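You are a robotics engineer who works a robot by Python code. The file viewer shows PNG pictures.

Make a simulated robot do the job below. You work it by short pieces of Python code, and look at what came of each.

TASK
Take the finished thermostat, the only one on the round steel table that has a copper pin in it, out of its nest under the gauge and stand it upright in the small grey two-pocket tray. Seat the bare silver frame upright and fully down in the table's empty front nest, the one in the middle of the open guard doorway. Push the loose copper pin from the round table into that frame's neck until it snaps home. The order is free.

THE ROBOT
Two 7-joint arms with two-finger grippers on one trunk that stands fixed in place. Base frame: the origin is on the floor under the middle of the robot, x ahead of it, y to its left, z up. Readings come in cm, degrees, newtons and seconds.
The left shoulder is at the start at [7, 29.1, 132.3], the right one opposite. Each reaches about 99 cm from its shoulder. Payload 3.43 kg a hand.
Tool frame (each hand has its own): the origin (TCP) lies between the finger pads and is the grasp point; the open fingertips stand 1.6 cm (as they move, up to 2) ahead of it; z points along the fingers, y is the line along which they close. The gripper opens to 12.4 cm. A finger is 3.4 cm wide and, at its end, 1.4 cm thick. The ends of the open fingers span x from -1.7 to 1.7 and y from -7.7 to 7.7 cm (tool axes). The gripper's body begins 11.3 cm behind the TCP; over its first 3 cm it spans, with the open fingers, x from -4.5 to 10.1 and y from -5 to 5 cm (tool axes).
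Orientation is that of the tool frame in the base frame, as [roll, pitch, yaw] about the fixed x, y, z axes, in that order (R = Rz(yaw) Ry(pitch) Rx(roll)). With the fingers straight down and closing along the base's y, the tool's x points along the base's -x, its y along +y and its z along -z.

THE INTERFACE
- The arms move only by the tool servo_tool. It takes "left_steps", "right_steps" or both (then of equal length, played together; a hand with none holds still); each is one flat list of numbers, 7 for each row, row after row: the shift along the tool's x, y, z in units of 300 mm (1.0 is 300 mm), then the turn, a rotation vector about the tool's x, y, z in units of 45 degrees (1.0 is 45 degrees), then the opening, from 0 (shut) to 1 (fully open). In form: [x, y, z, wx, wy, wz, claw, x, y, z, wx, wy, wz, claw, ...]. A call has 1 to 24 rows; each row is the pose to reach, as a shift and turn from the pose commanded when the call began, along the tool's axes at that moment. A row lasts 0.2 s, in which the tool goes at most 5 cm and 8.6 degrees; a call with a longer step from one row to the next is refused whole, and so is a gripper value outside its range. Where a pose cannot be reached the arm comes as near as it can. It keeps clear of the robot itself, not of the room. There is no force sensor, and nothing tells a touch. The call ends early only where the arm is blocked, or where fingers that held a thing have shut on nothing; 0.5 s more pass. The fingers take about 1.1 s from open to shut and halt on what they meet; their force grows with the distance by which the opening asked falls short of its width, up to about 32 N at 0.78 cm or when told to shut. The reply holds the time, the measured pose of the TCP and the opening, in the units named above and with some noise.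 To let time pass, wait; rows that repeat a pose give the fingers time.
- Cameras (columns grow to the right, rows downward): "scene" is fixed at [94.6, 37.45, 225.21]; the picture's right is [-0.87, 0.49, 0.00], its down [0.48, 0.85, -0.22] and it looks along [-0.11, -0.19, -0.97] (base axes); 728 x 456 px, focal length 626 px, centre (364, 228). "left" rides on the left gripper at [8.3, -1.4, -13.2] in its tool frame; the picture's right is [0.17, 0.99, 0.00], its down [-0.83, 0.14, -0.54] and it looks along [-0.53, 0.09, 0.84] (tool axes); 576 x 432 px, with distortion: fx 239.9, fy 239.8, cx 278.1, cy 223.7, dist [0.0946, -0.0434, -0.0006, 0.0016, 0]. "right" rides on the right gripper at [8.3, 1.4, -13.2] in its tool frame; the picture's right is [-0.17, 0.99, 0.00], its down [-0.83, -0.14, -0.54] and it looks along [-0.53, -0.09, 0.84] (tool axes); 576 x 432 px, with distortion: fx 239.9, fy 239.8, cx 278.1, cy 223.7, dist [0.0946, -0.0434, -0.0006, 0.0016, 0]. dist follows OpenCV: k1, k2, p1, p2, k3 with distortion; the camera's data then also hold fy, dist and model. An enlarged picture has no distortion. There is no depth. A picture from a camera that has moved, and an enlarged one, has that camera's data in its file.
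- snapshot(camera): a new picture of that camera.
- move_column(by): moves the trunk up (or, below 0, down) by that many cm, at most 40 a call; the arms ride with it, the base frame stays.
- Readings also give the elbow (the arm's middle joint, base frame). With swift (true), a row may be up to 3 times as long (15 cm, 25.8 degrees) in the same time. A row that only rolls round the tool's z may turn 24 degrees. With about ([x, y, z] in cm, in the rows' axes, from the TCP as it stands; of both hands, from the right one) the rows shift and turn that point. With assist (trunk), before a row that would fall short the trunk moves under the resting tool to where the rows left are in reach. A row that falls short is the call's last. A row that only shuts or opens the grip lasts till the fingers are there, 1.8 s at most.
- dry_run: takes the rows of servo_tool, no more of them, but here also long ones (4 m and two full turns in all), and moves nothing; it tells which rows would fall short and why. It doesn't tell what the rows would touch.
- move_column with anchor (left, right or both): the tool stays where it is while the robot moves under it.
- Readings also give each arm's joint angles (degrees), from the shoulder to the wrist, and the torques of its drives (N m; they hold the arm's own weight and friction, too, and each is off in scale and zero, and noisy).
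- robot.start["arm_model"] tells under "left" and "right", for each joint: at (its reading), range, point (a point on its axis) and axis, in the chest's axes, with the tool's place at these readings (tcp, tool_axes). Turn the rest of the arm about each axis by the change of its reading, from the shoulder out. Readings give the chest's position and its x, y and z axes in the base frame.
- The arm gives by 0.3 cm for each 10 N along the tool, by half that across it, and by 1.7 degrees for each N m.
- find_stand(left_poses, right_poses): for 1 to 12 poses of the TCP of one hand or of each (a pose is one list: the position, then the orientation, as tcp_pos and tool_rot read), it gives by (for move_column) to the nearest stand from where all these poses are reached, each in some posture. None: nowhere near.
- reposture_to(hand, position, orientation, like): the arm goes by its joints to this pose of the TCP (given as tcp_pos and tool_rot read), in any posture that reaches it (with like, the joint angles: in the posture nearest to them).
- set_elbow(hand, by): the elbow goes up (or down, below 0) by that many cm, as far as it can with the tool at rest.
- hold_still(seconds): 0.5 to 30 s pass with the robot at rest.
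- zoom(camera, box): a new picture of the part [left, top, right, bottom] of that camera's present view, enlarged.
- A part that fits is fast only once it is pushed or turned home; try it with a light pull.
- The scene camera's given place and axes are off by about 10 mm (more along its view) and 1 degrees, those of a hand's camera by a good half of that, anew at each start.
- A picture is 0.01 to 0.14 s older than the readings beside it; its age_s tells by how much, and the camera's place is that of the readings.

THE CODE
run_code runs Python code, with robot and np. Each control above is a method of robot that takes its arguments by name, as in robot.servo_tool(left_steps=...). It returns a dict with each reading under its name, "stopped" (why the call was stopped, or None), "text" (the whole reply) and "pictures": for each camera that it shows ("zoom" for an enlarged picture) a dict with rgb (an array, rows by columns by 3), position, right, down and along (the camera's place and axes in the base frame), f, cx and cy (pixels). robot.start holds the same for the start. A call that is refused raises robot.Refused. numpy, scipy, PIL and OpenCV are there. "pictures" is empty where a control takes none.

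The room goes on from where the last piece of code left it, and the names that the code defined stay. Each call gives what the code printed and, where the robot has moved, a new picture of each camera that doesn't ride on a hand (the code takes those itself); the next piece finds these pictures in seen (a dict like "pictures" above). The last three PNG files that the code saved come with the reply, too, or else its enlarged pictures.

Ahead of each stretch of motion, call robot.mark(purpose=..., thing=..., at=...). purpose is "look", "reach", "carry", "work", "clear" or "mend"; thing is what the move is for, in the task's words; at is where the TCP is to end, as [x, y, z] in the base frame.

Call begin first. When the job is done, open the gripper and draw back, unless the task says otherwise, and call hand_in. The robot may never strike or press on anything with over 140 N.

Request:
begin()

```text
The code runs in /workdir/runs/start0.
time: 0.0
left_tcp_pos: [46.21, 36.83, 125.7]
left_tool_rot: [-180.0, 0.0, -180.0]
left_width: 12.44
left_joint angles: [3.7, 141.0, 37.8, 114.2, -71.3, 43.5, 148.5]
left_joint torques: [15.42, 6.89, 7.19, -4.57, 0.07, 0.24, 0.44]
left_elbow: [20.77, 51.88, 160.23]
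right_tcp_pos: [42.97, -5.0, 129.01]
right_tool_rot: [179.9, 0.1, 179.9]
right_width: 12.41
right_joint angles: [169.6, 9.5, -106.9, 104.9, -67.5, 49.7, -172.5]
right_joint torques: [19.69, 3.79, 4.86, -6.37, 0.1, 0.03, 0.03]
right_elbow: [29.84, -32.36, 163.13]
trunk travel left (down, up): [-47.7, 11.4]
chest position: [5.33, 0.06, 133.07]
chest axes: [[0.9048, -0.0002, -0.4258], [0.0002, 1.0, 0.0], [0.4258, -0.0001, 0.9048]]
at 0 s; pictures: scene
```

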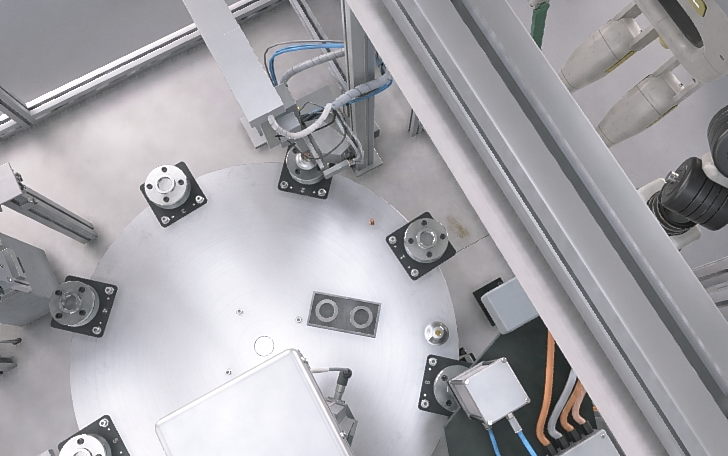

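```python
from PIL import Image
print(robot.start.keys())
print(robot.start['text'])
print(robot.start['arm_model'])
for c in ['left','right']:
    r=robot.snapshot(camera=c)
    p=r['pictures'][c]
    print({k:v for k,v in p.items() if k!='rgb'})
    Image.fromarray(p['rgb']).resize((1152,864),Image.LANCZOS).save(c+'0.png')
r=robot.zoom(camera='scene',box=[250,110,530,420])
p=r['pictures']['zoom']; print(p['rgb'].shape,{k:v for k,v in p.items() if k!='rgb'})
Image.fromarray(p['rgb']).save('z.png')
```

```text
dict_keys(['stopped', 'text', 'time', 'left_tcp_pos', 'left_tool_rot', 'left_width', 'left_joint angles', 'left_joint torques', 'left_elbow', 'right_tcp_pos', 'right_tool_rot', 'right_width', 'right_joint angles', 'right_joint torques', 'right_elbow', 'trunk travel left (down, up)', 'chest position', 'chest axes', 'pictures', 'arm_model'])
time: 0.0
left_tcp_pos: [46.21, 36.83, 125.7]
left_tool_rot: [-180.0, 0.0, -180.0]
left_width: 12.44
left_joint angles: [3.7, 141.0, 37.8, 114.2, -71.3, 43.5, 148.5]
left_joint torques: [15.42, 6.89, 7.19, -4.57, 0.07, 0.24, 0.44]
left_elbow: [20.77, 51.88, 160.23]
right_tcp_pos: [42.97, -5.0, 129.01]
right_tool_rot: [179.9, 0.1, 179.9]
right_width: 12.41
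right_joint angles: [169.6, 9.5, -106.9, 104.9, -67.5, 49.7, -172.5]
right_joint torques: [19.69, 3.79, 4.86, -6.37, 0.1, 0.03, 0.03]
right_elbow: [29.84, -32.36, 163.13]
trunk travel left (down, up): [-47.7, 11.4]
chest position: [5.33, 0.06, 133.07]
chest axes: [[0.9048, -0.0002, -0.4258], [0.0002, 1.0, 0.0], [0.4258, -0.0001, 0.9048]]
{'left': {'at': [3.72, 140.99, 37.79, 114.15, -71.31, 43.48, 148.45], 'range': [[-66.0, 170.0], [-23.0, 147.0], [-147.0, 147.0], [2.0, 144.0], [-84.0, 84.0], [-115.0, 115.0], [-172.0, 172.0]], 'point': [[2.0, 21.6, 0.0], [2.0, 29.1, 0.0], [1.42, 36.36, 8.95], [2.51, 51.79, 31.24], [23.09, 33.98, 36.3], [29.83, 36.87, 33.04], [32.17, 36.87, 28.06]], 'axis': [[0.0, -1.0, 0.0], [0.9979, 0.0, 0.0648], [0.0504, -0.6294, -0.7754], [0.6437, 0.6141, -0.4567], [-0.2665, -0.3795, -0.886], [-0.4733, 0.8523, -0.2228], [-0.4259, 0.0, 0.9048]], 'slides': [False, False, False, False, False, False, False], 'tcp': [40.27, 36.87, 10.87], 'tool_axes': [[-0.9048, 0.0002, -0.4259], [0.0001, 1.0, 0.0001], [0.4259, 0.0, -0.9048]]}, 'right': {'at': [169.6, 9.53, -106.94, 104.89, -67.51, 49.74, -172.46], 'range': [[-66.0, 170.0], [-23.0, 147.0], [-147.0, 147.0], [2.0, 144.0], [-84.0, 84.0], [-115.0, 115.0], [-172.0, 172.0]], 'point': [[2.0, -21.61, 0.0], [2.0, -29.1, 0.0], [4.06, -31.01, 11.2], [9.87, -32.44, 37.66], [17.79, -5.94, 36.64], [25.5, -5.14, 34.55], [27.85, -5.13, 29.58]], 'axis': [[0.0, -1.0, 0.0], [0.9836, 0.0, -0.1806], [0.1781, -0.1655, 0.97], [-0.9322, 0.2873, 0.2202], [0.2531, 0.0824, 0.9639], [-0.1174, 0.9916, -0.0539], [0.4275, 0.0015, -0.904]], 'slides': [False, False, False, False, False, False, False], 'tcp': [35.97, -5.1, 12.4], 'tool_axes': [[-0.904, 0.0021, -0.4275], [0.0012, 1.0, 0.0022], [0.4275, 0.0015, -0.904]]}}
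{'position': array([ 37.97,  35.41, 139.02]), 'right': array([-0.1653,  0.9862, -0.0013]), 'down': array([0.8302, 0.1399, 0.5396]), 'along': array([ 0.5322,  0.0882, -0.8419]), 'f': 239.9, 'cx': 278.1, 'cy': 223.7, 'fy': 239.8, 'dist': array([ 0.0946, -0.0434, -0.0006,  0.0016,  0.    ]), 'model': 'radial', 'age_s': 0.022}
{'position': array([ 34.7 ,  -3.77, 142.13]), 'right': array([0.1673, 0.9859, 0.0014]), 'down': array([ 0.8289, -0.1415,  0.5411]), 'along': array([ 0.5338, -0.0893, -0.8409]), 'f': 239.9, 'cx': 278.1, 'cy': 223.7, 'fy': 239.8, 'dist': array([ 0.0946, -0.0434, -0.0006,  0.0016,  0.    ]), 'model': 'radial', 'age_s': 0.023}
(456, 728, 3) {'position': array([ 94.6 ,  37.45, 225.21]), 'right': array([-0.8719,  0.4897,  0.    ]), 'down': array([ 0.4774,  0.8501, -0.2221]), 'along': array([-0.1088, -0.1937, -0.975 ]), 'f': 921.5, 'cx': 325.8, 'cy': 173.6, 'age_s': 0.052}
at 0 s; pictures: left0.png, right0.png, z.png
```

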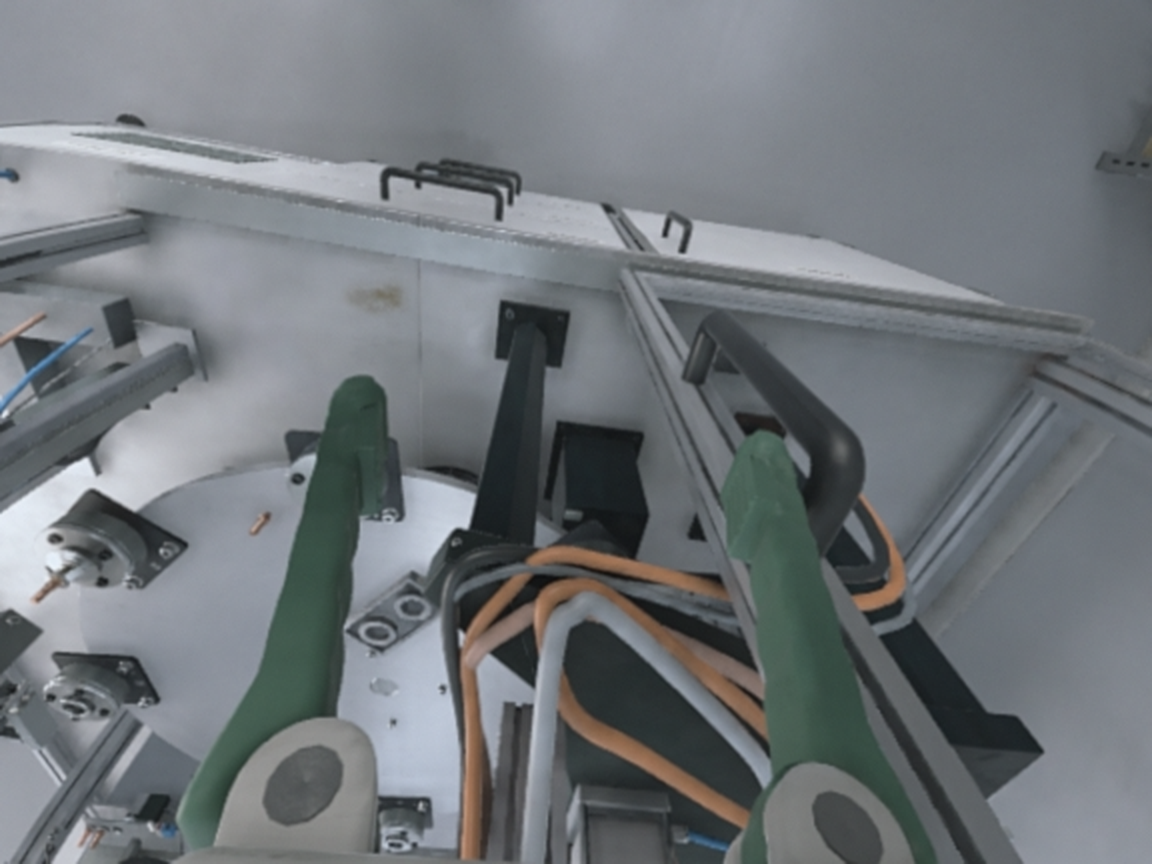

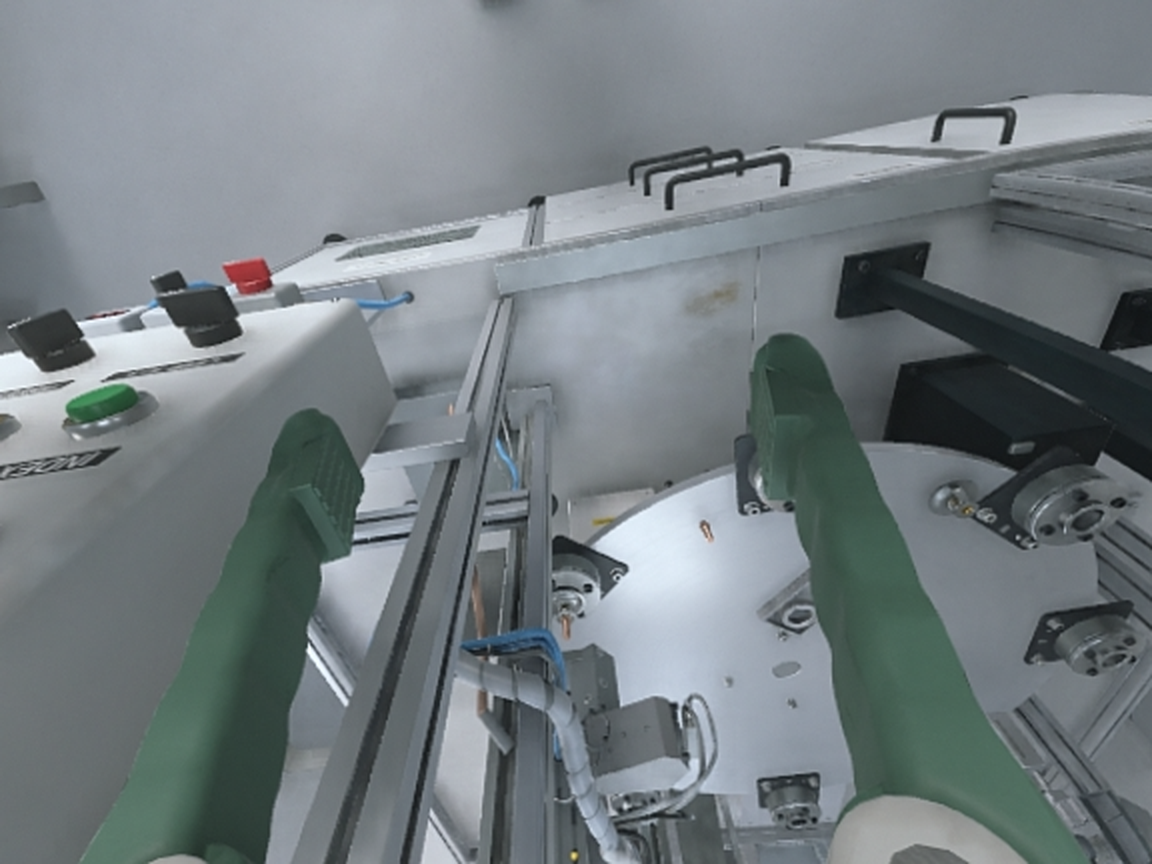

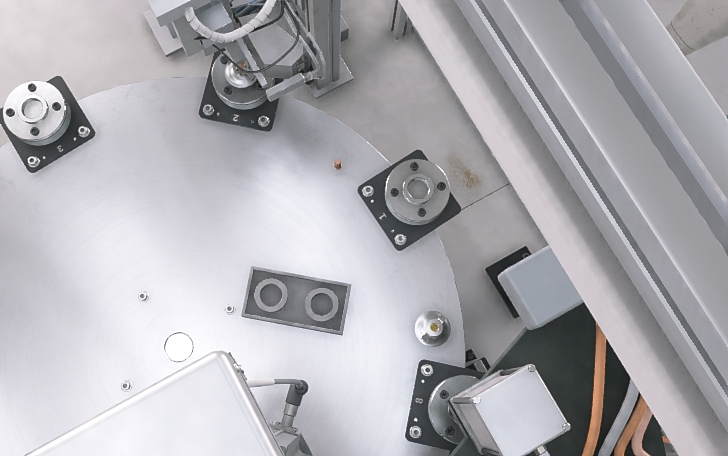

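```python
import cv2
Z={}
def zm(cam,box,name,save=True,scale=1):
    r=robot.zoom(camera=cam,box=list(map(float,box))); p=r['pictures']['zoom']; Z[name]=p
    if save:
        im=Image.fromarray(p['rgb'])
        if scale!=1: im=im.resize((int(im.width*scale),int(im.height*scale)),Image.LANCZOS)
        im.save(name+'.png')
    return p
zm('scene',[250,100,400,210],'s_th',scale=1.5)
zm('scene',[350,195,470,285],'s_nest',scale=1.5)
zm('scene',[295,280,465,365],'s_tray',scale=1.5)
for k in Z: print(k,Z[k]['rgb'].shape,Z[k]['f'],Z[k]['cx'],Z[k]['cy'])
```

```text
s_th (456, 728, 3) 2596.8 525.7 530.6
s_nest (456, 728, 3) 3173.9 130.9 167.2
s_tray (456, 728, 3) 2682.6 295.5 -176.7
at 0 s; pictures: s_th.png, s_nest.png, s_tray.png
```

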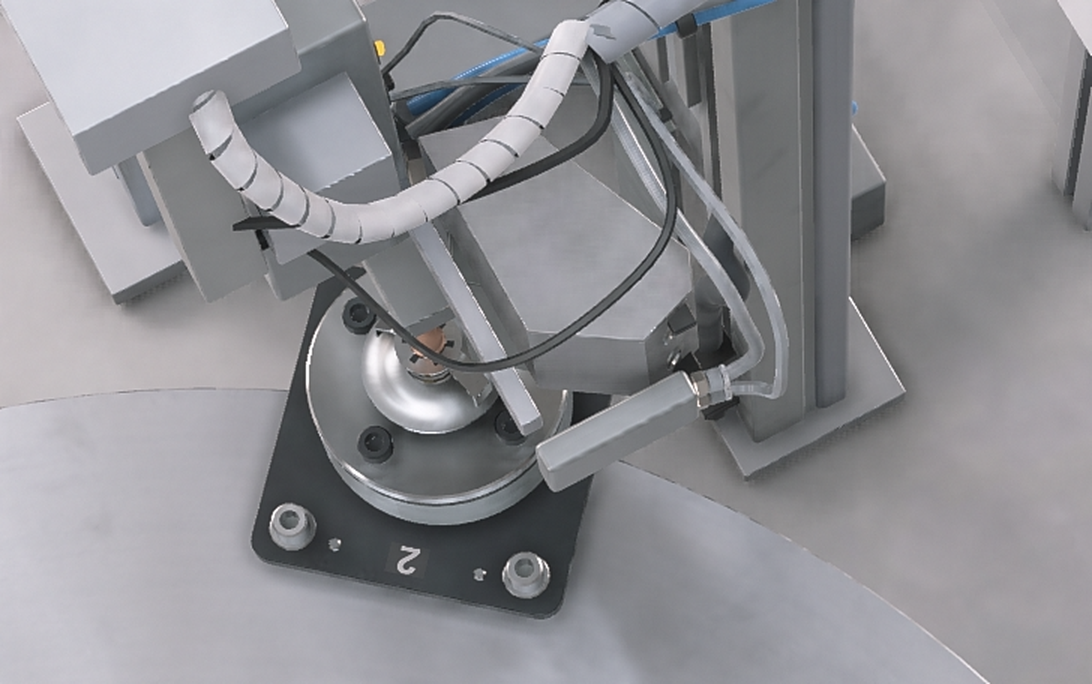

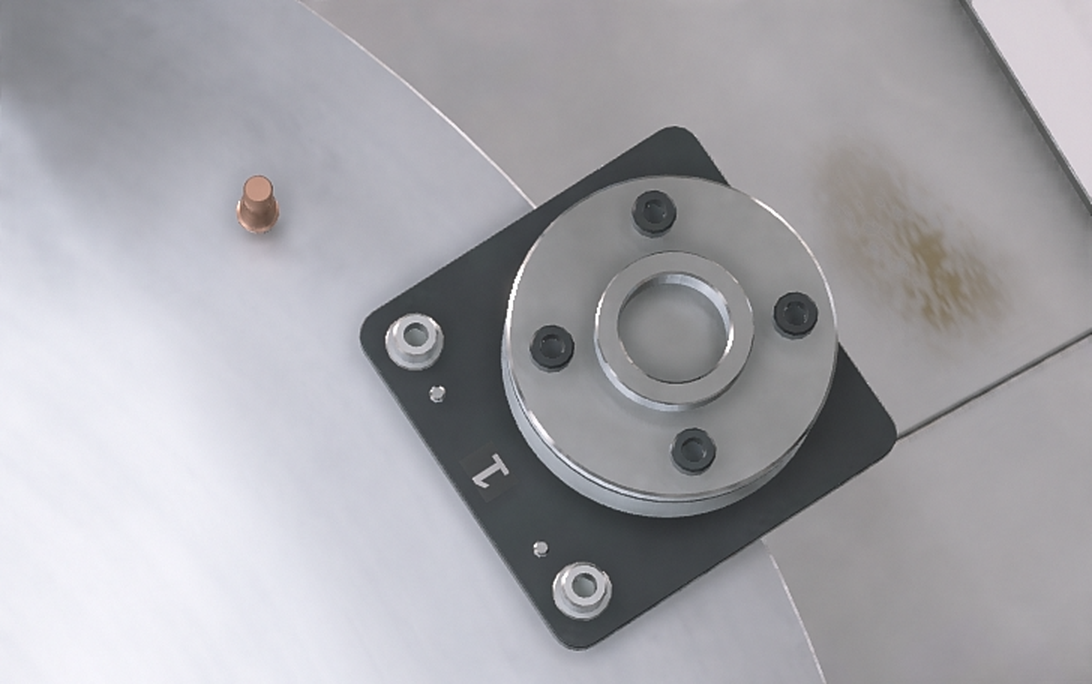

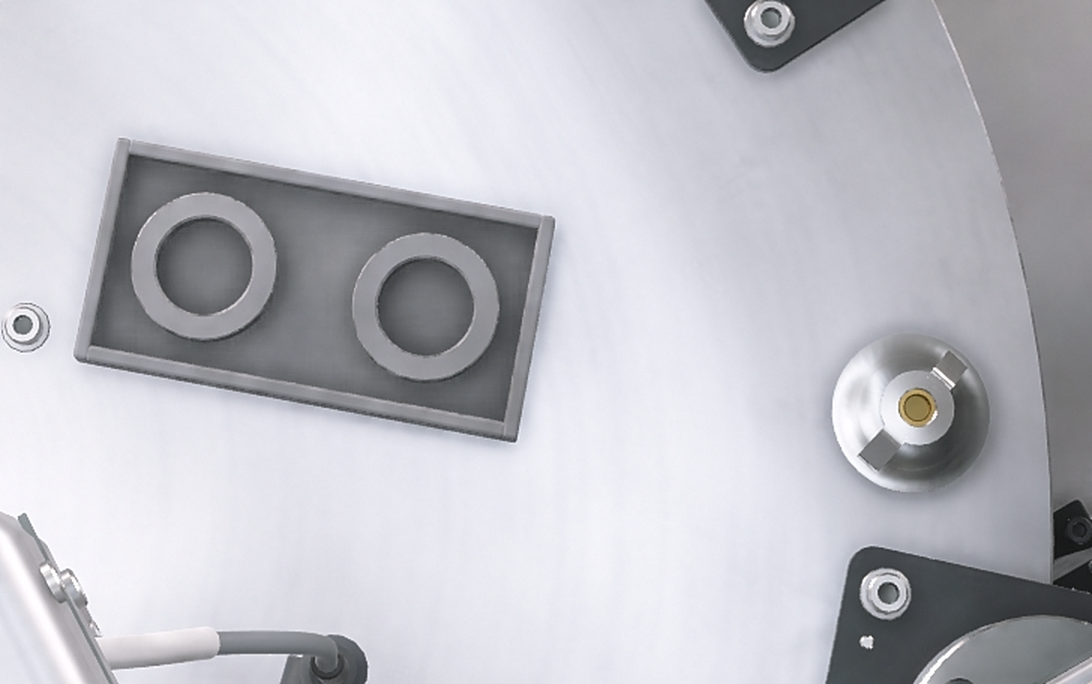

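```python
zm('left',[0,220,140,325],'l_th',scale=1.5)
zm('right',[255,245,375,335],'r_th',scale=1.5)
zm('right',[440,200,560,290],'r_fr',scale=1.5)
for k in Z: print(k,Z[k]['rgb'].shape,Z[k]['f'],Z[k]['cx'],Z[k]['cy'],Z[k]['along'])
```

```text
s_th (456, 728, 3) 2596.8 525.7 530.6 [-0.1088 -0.1937 -0.975 ]
s_nest (456, 728, 3) 3173.9 130.9 167.2 [-0.1088 -0.1937 -0.975 ]
s_tray (456, 728, 3) 2682.6 295.5 -176.7 [-0.1088 -0.1937 -0.975 ]
l_th (435, 576, 3) 1025.9 1145.5 15.3 [ 0.5322  0.0882 -0.8419]
r_th (435, 576, 3) 1166.8 112.0 -99.9 [ 0.5338 -0.0893 -0.8409]
r_fr (435, 576, 3) 1202.8 -773.1 114.5 [ 0.5338 -0.0893 -0.8409]
at 0 s; pictures: l_th.png, r_th.png, r_fr.png
```

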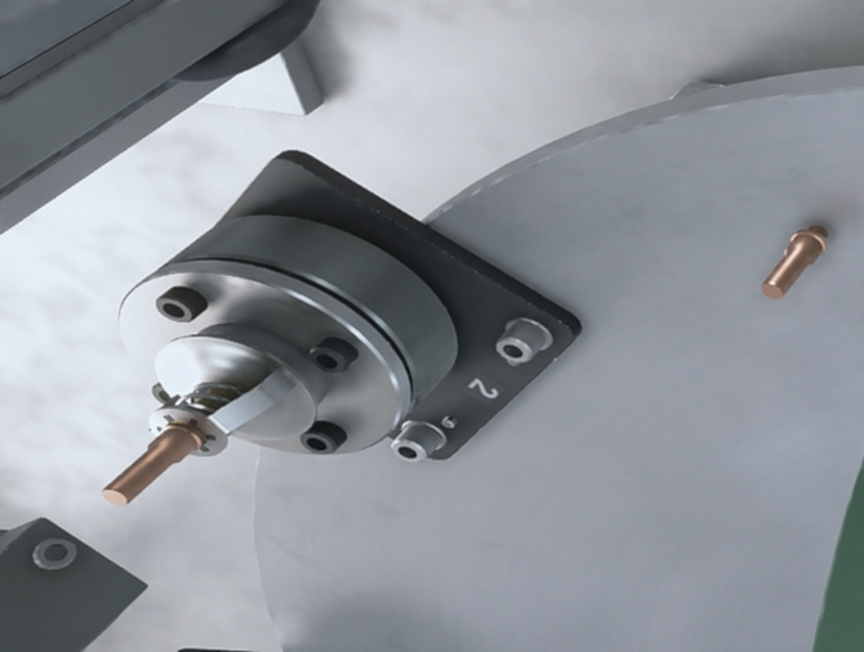

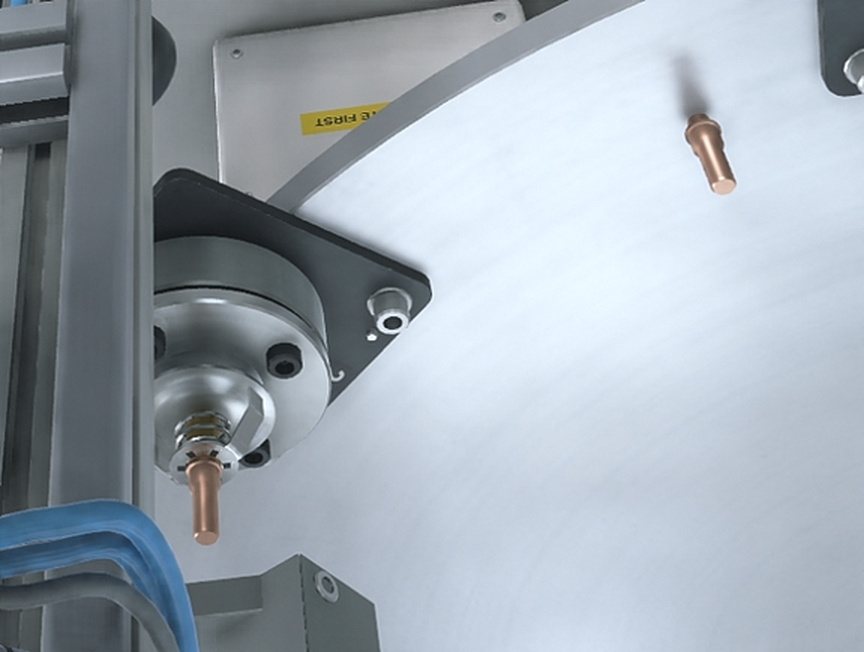

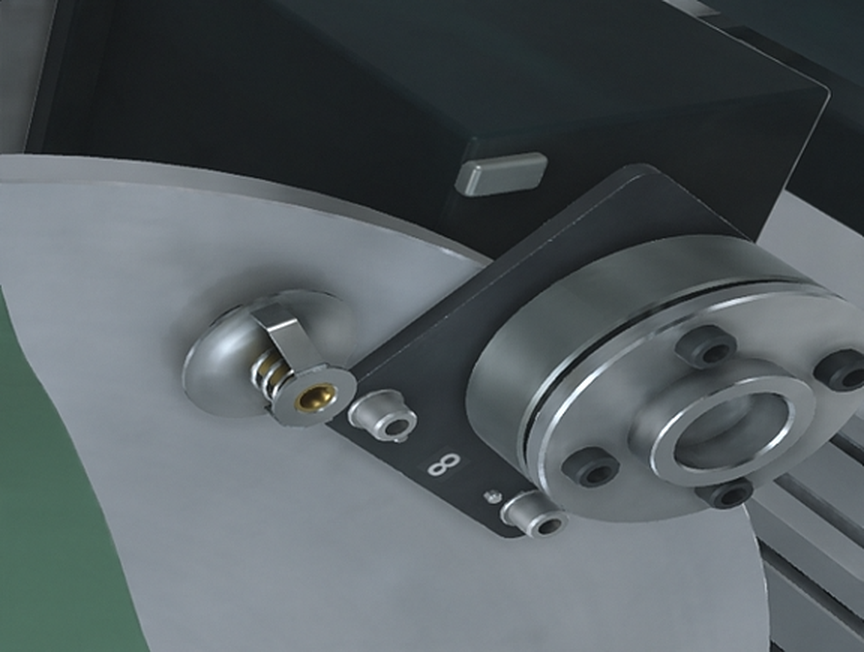

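```python
from scipy.spatial.transform import Rotation as Rot
from scipy.optimize import least_squares
np.set_printoptions(precision=2,suppress=True,linewidth=150)
def ray(p,u,v,s=1.0):
    u=(u+0.5)/s-0.5; v=(v+0.5)/s-0.5
    if 'dist' in p and p.get('dist') is not None and np.any(p['dist']):
        K=np.array([[p['f'],0,p['cx']],[0,p.get('fy',p['f']),p['cy']],[0,0,1]])
        x,y=cv2.undistortPointsIter(np.array([[[u,v]]],float),K,np.array(p['dist'],float),None,None,(3,100,1e-9))[0,0]
    else:
        x=(u-p['cx'])/p['f']; y=(v-p['cy'])/p.get('fy',p['f'])
    d=x*np.array(p['right'])+y*np.array(p['down'])+np.array(p['along'])
    return np.array(p['position'],float),d/np.linalg.norm(d)
def tri(*rays):
    A=np.zeros((3,3));b=np.zeros(3)
    for o,d in rays:
        M=np.eye(3)-np.outer(d,d);A+=M;b+=M@o
    X=np.linalg.solve(A,b)
    return X,np.array([np.linalg.norm(np.cross(X-o,d)) for o,d in rays])
def onz(r,z):
    o,d=r; return o+d*(z-o[2])/d[2]
def proj(p,X,s=1.0):
    X=np.atleast_2d(np.array(X,float))-p['position']
    c=np.stack([X@p['right'],X@p['down'],X@p['along']],1)
    K=np.array([[p['f'],0,p['cx']],[0,p.get('fy',p['f']),p['cy']],[0,0,1]])
    dist=np.array(p['dist'],float) if p.get('dist') is not None else np.zeros(5)
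    uv=cv2.projectPoints(c,np.zeros(3),np.zeros(3),K,dist)[0][:,0]
    return (uv+0.5)*s-0.5
print('pin top',tri(ray(Z['s_nest'],258,188,1.5),ray(Z['l_th'],772,291,1.5),ray(Z['r_th'],724,186,1.5)))
print('pin top LR',tri(ray(Z['l_th'],772,291,1.5),ray(Z['r_th'],724,186,1.5)))
print('pin bottom',tri(ray(Z['l_th'],817,231,1.5),ray(Z['r_th'],698,120,1.5)))
print('th pin top',tri(ray(Z['l_th'],116,496,1.5),ray(Z['r_th'],207,537,1.5)))
print('th neck',tri(ray(Z['l_th'],188,430,1.5),ray(Z['r_th'],204,463,1.5)))
print('bolt2a',tri(ray(Z['s_th'],526,570,1.5),ray(Z['l_th'],516,348,1.5),ray(Z['r_th'],393,321,1.5)))
print('frame top',tri(ray(Z['s_tray'],917,408,1.5),ray(Z['r_fr'],315,397,1.5)))
print('bolt8',tri(ray(Z['s_tray'],888,593,1.5),ray(Z['r_fr'],397,426,1.5)))
print('gauge bolt',tri(ray(Z['l_th'],54,553,1.5),ray(Z['r_th'],326,586,1.5)))
def zr(cam,box,name,scale=1.5):
    p=zm(cam,box,name,save=False)
    im=Image.fromarray(p['rgb']); im=im.resize((int(im.width*scale),int(im.height*scale)),Image.LANCZOS); im.save(name+'.png')
zr('left',[0,250,240,432],'l_low',2)
zr('right',[200,250,440,432],'r_low',2)
zr('left',[120,170,360,350],'l_mid',2)
```

```text
pin top (array([78.7 ,  9.57, 98.85]), array([2.1 , 0.83, 1.74]))
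pin top LR (array([80.47,  8.22, 97.58]), array([0.47, 0.47]))
pin bottom (array([80.46,  8.18, 94.23]), array([0.52, 0.52]))
th pin top (array([ 87.89, -11.33, 103.64]), array([0.22, 0.22]))
th neck (array([ 87.85, -11.36, 100.65]), array([0.29, 0.29]))
bolt2a (array([84.78, -1.59, 97.34]), array([2.32, 0.76, 2.23]))
frame top (array([78.69, 37.38, 97.66]), array([1.07, 1.07]))
bolt8 (array([82.19, 41.91, 95.99]), array([1.03, 1.03]))
gauge bolt (array([ 83.33,  -7.01, 109.06]), array([0.14, 0.14]))
at 0 s; pictures: l_low.png, r_low.png, l_mid.png
```

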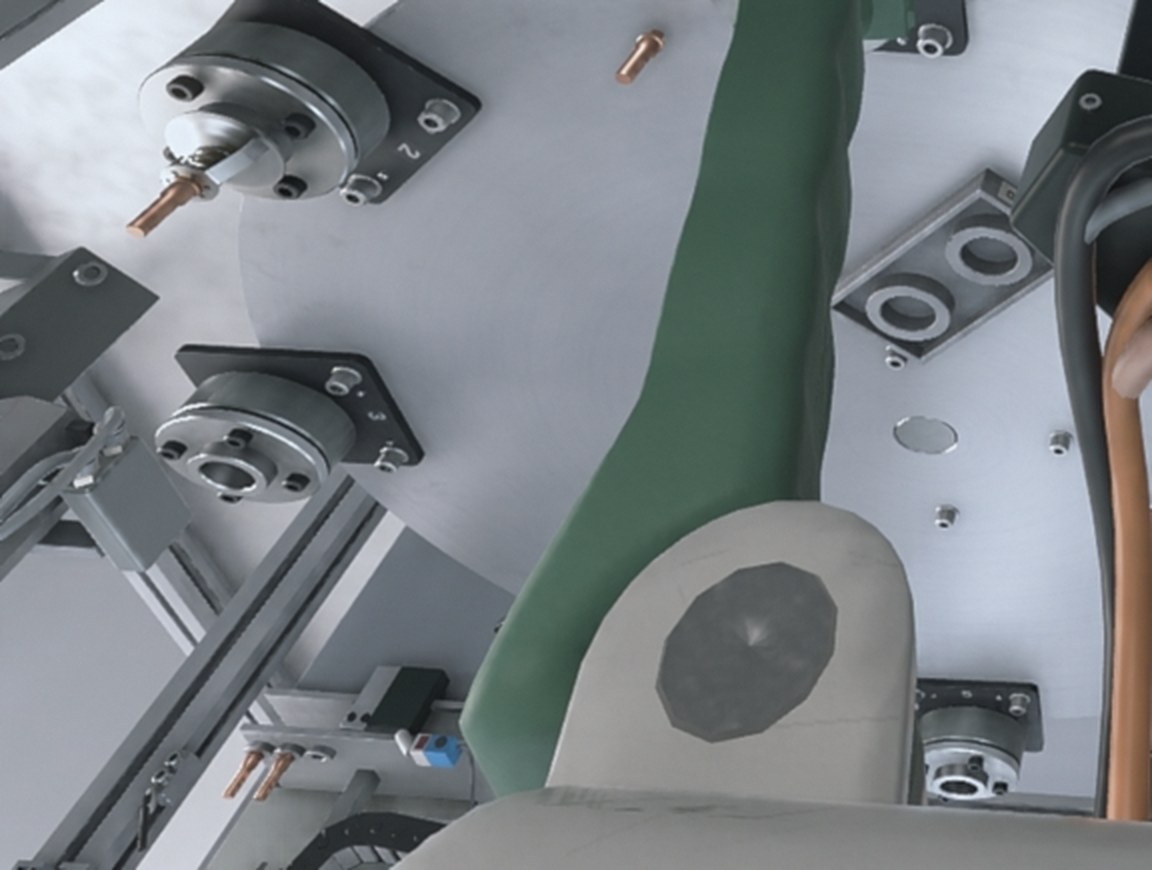

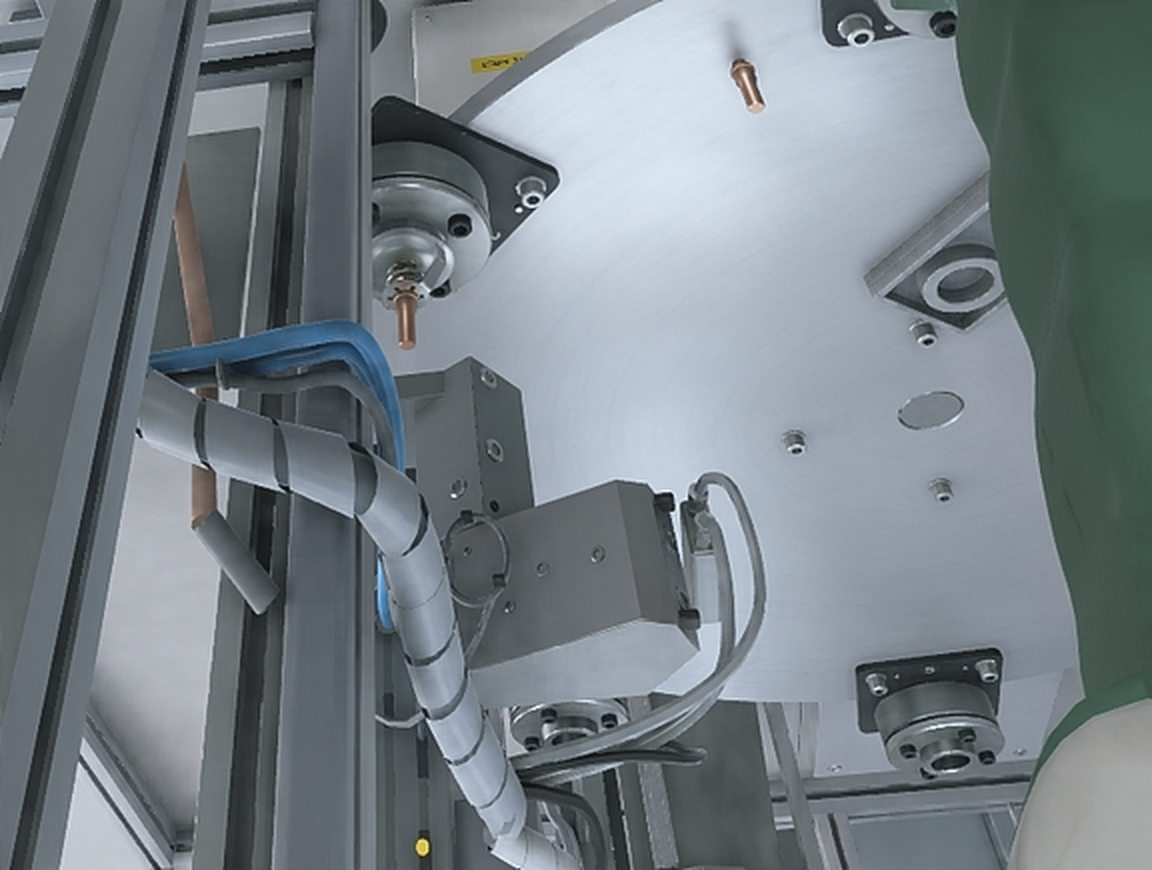

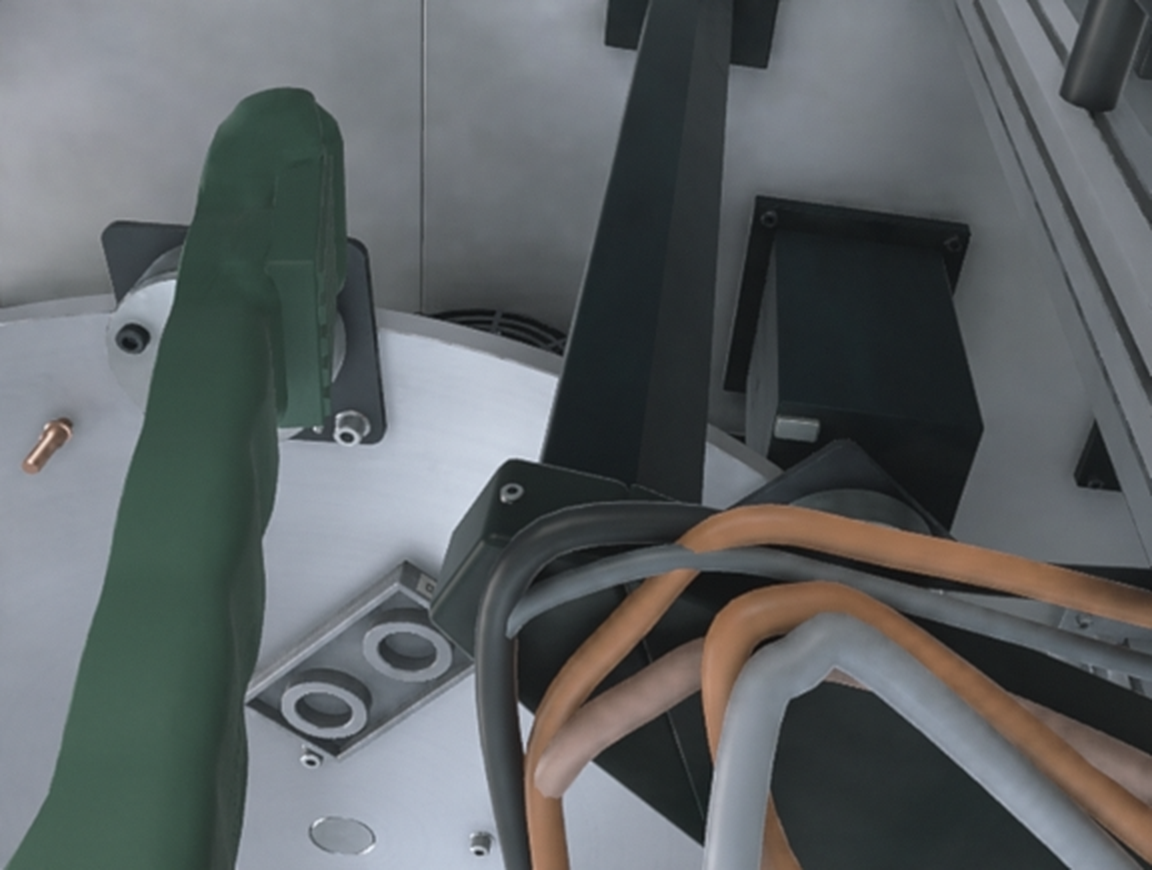

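```python
from PIL import ImageDraw
zr('scene',[190,270,400,402],'s_mid',1.6)
zr('left',[150,60,390,240],'l_up',2)
zr('right',[300,40,540,220],'r_up',2)
```

```text
at 0 s; pictures: s_mid.png, l_up.png, r_up.png
```

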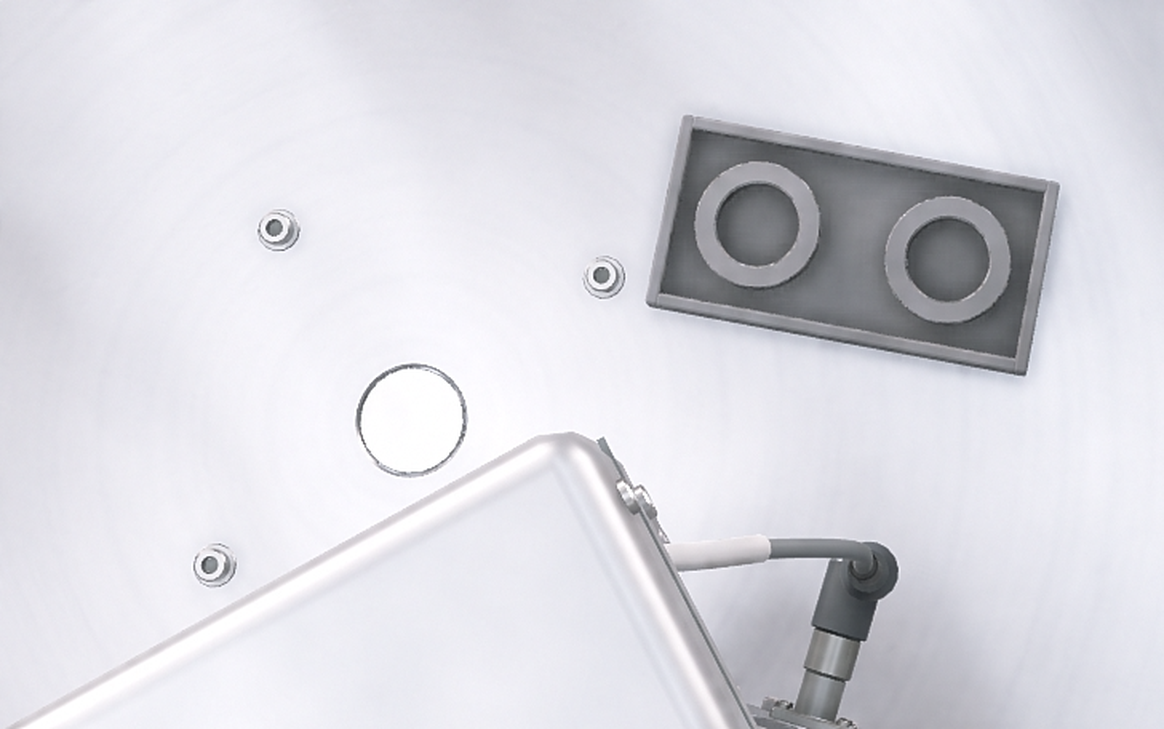

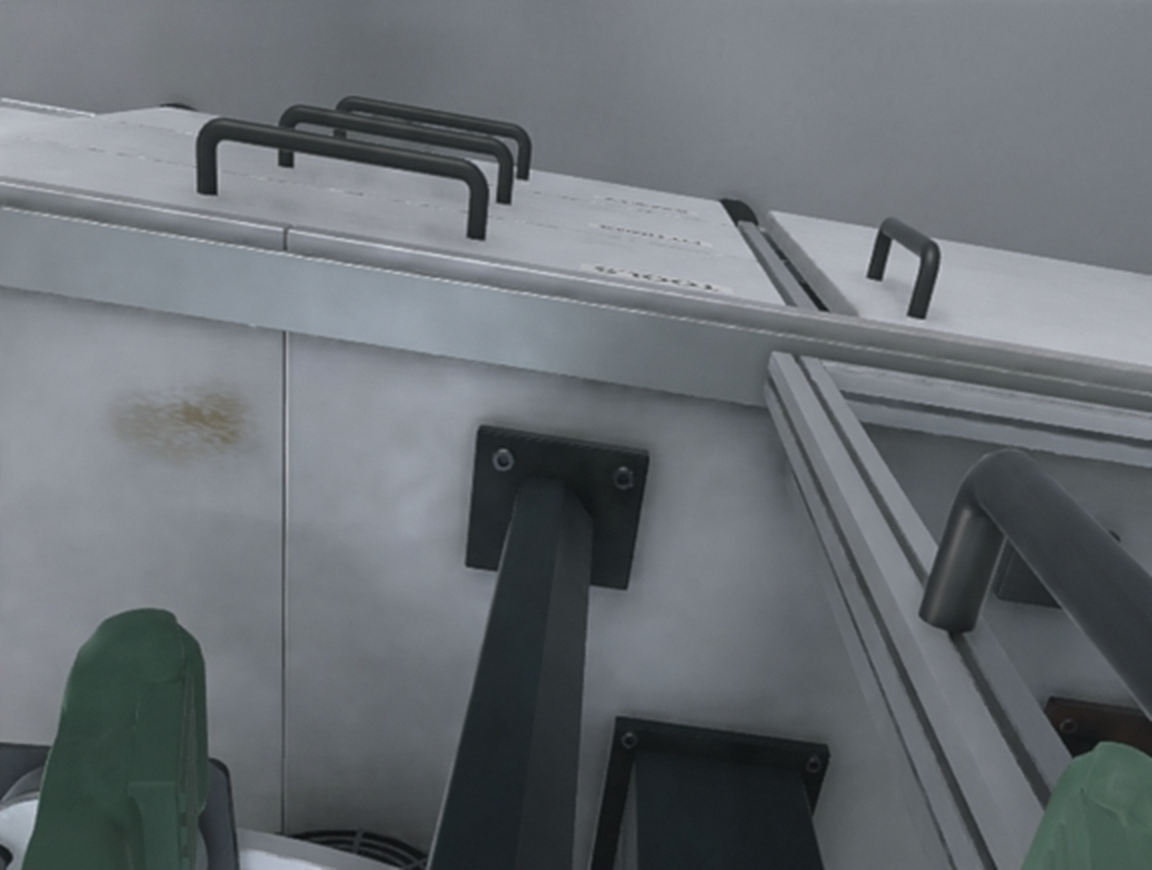

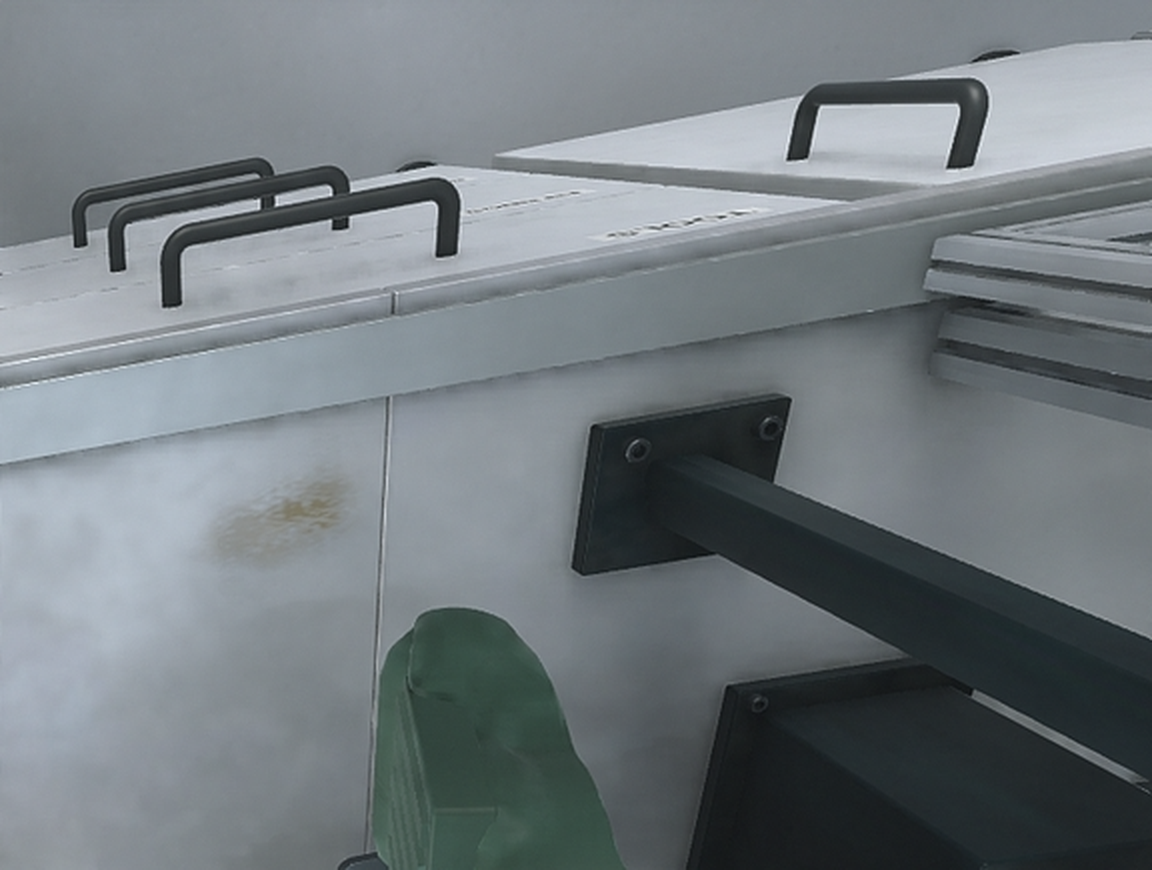

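```python
zr('scene',[400,200,728,456],'s_lefto',1.6)
zr('scene',[170,0,480,200],'s_righto',1.6)
zr('right',[380,180,576,330],'r_right',2)
```

```text
at 0 s; pictures: s_lefto.png, s_righto.png, r_right.png
```

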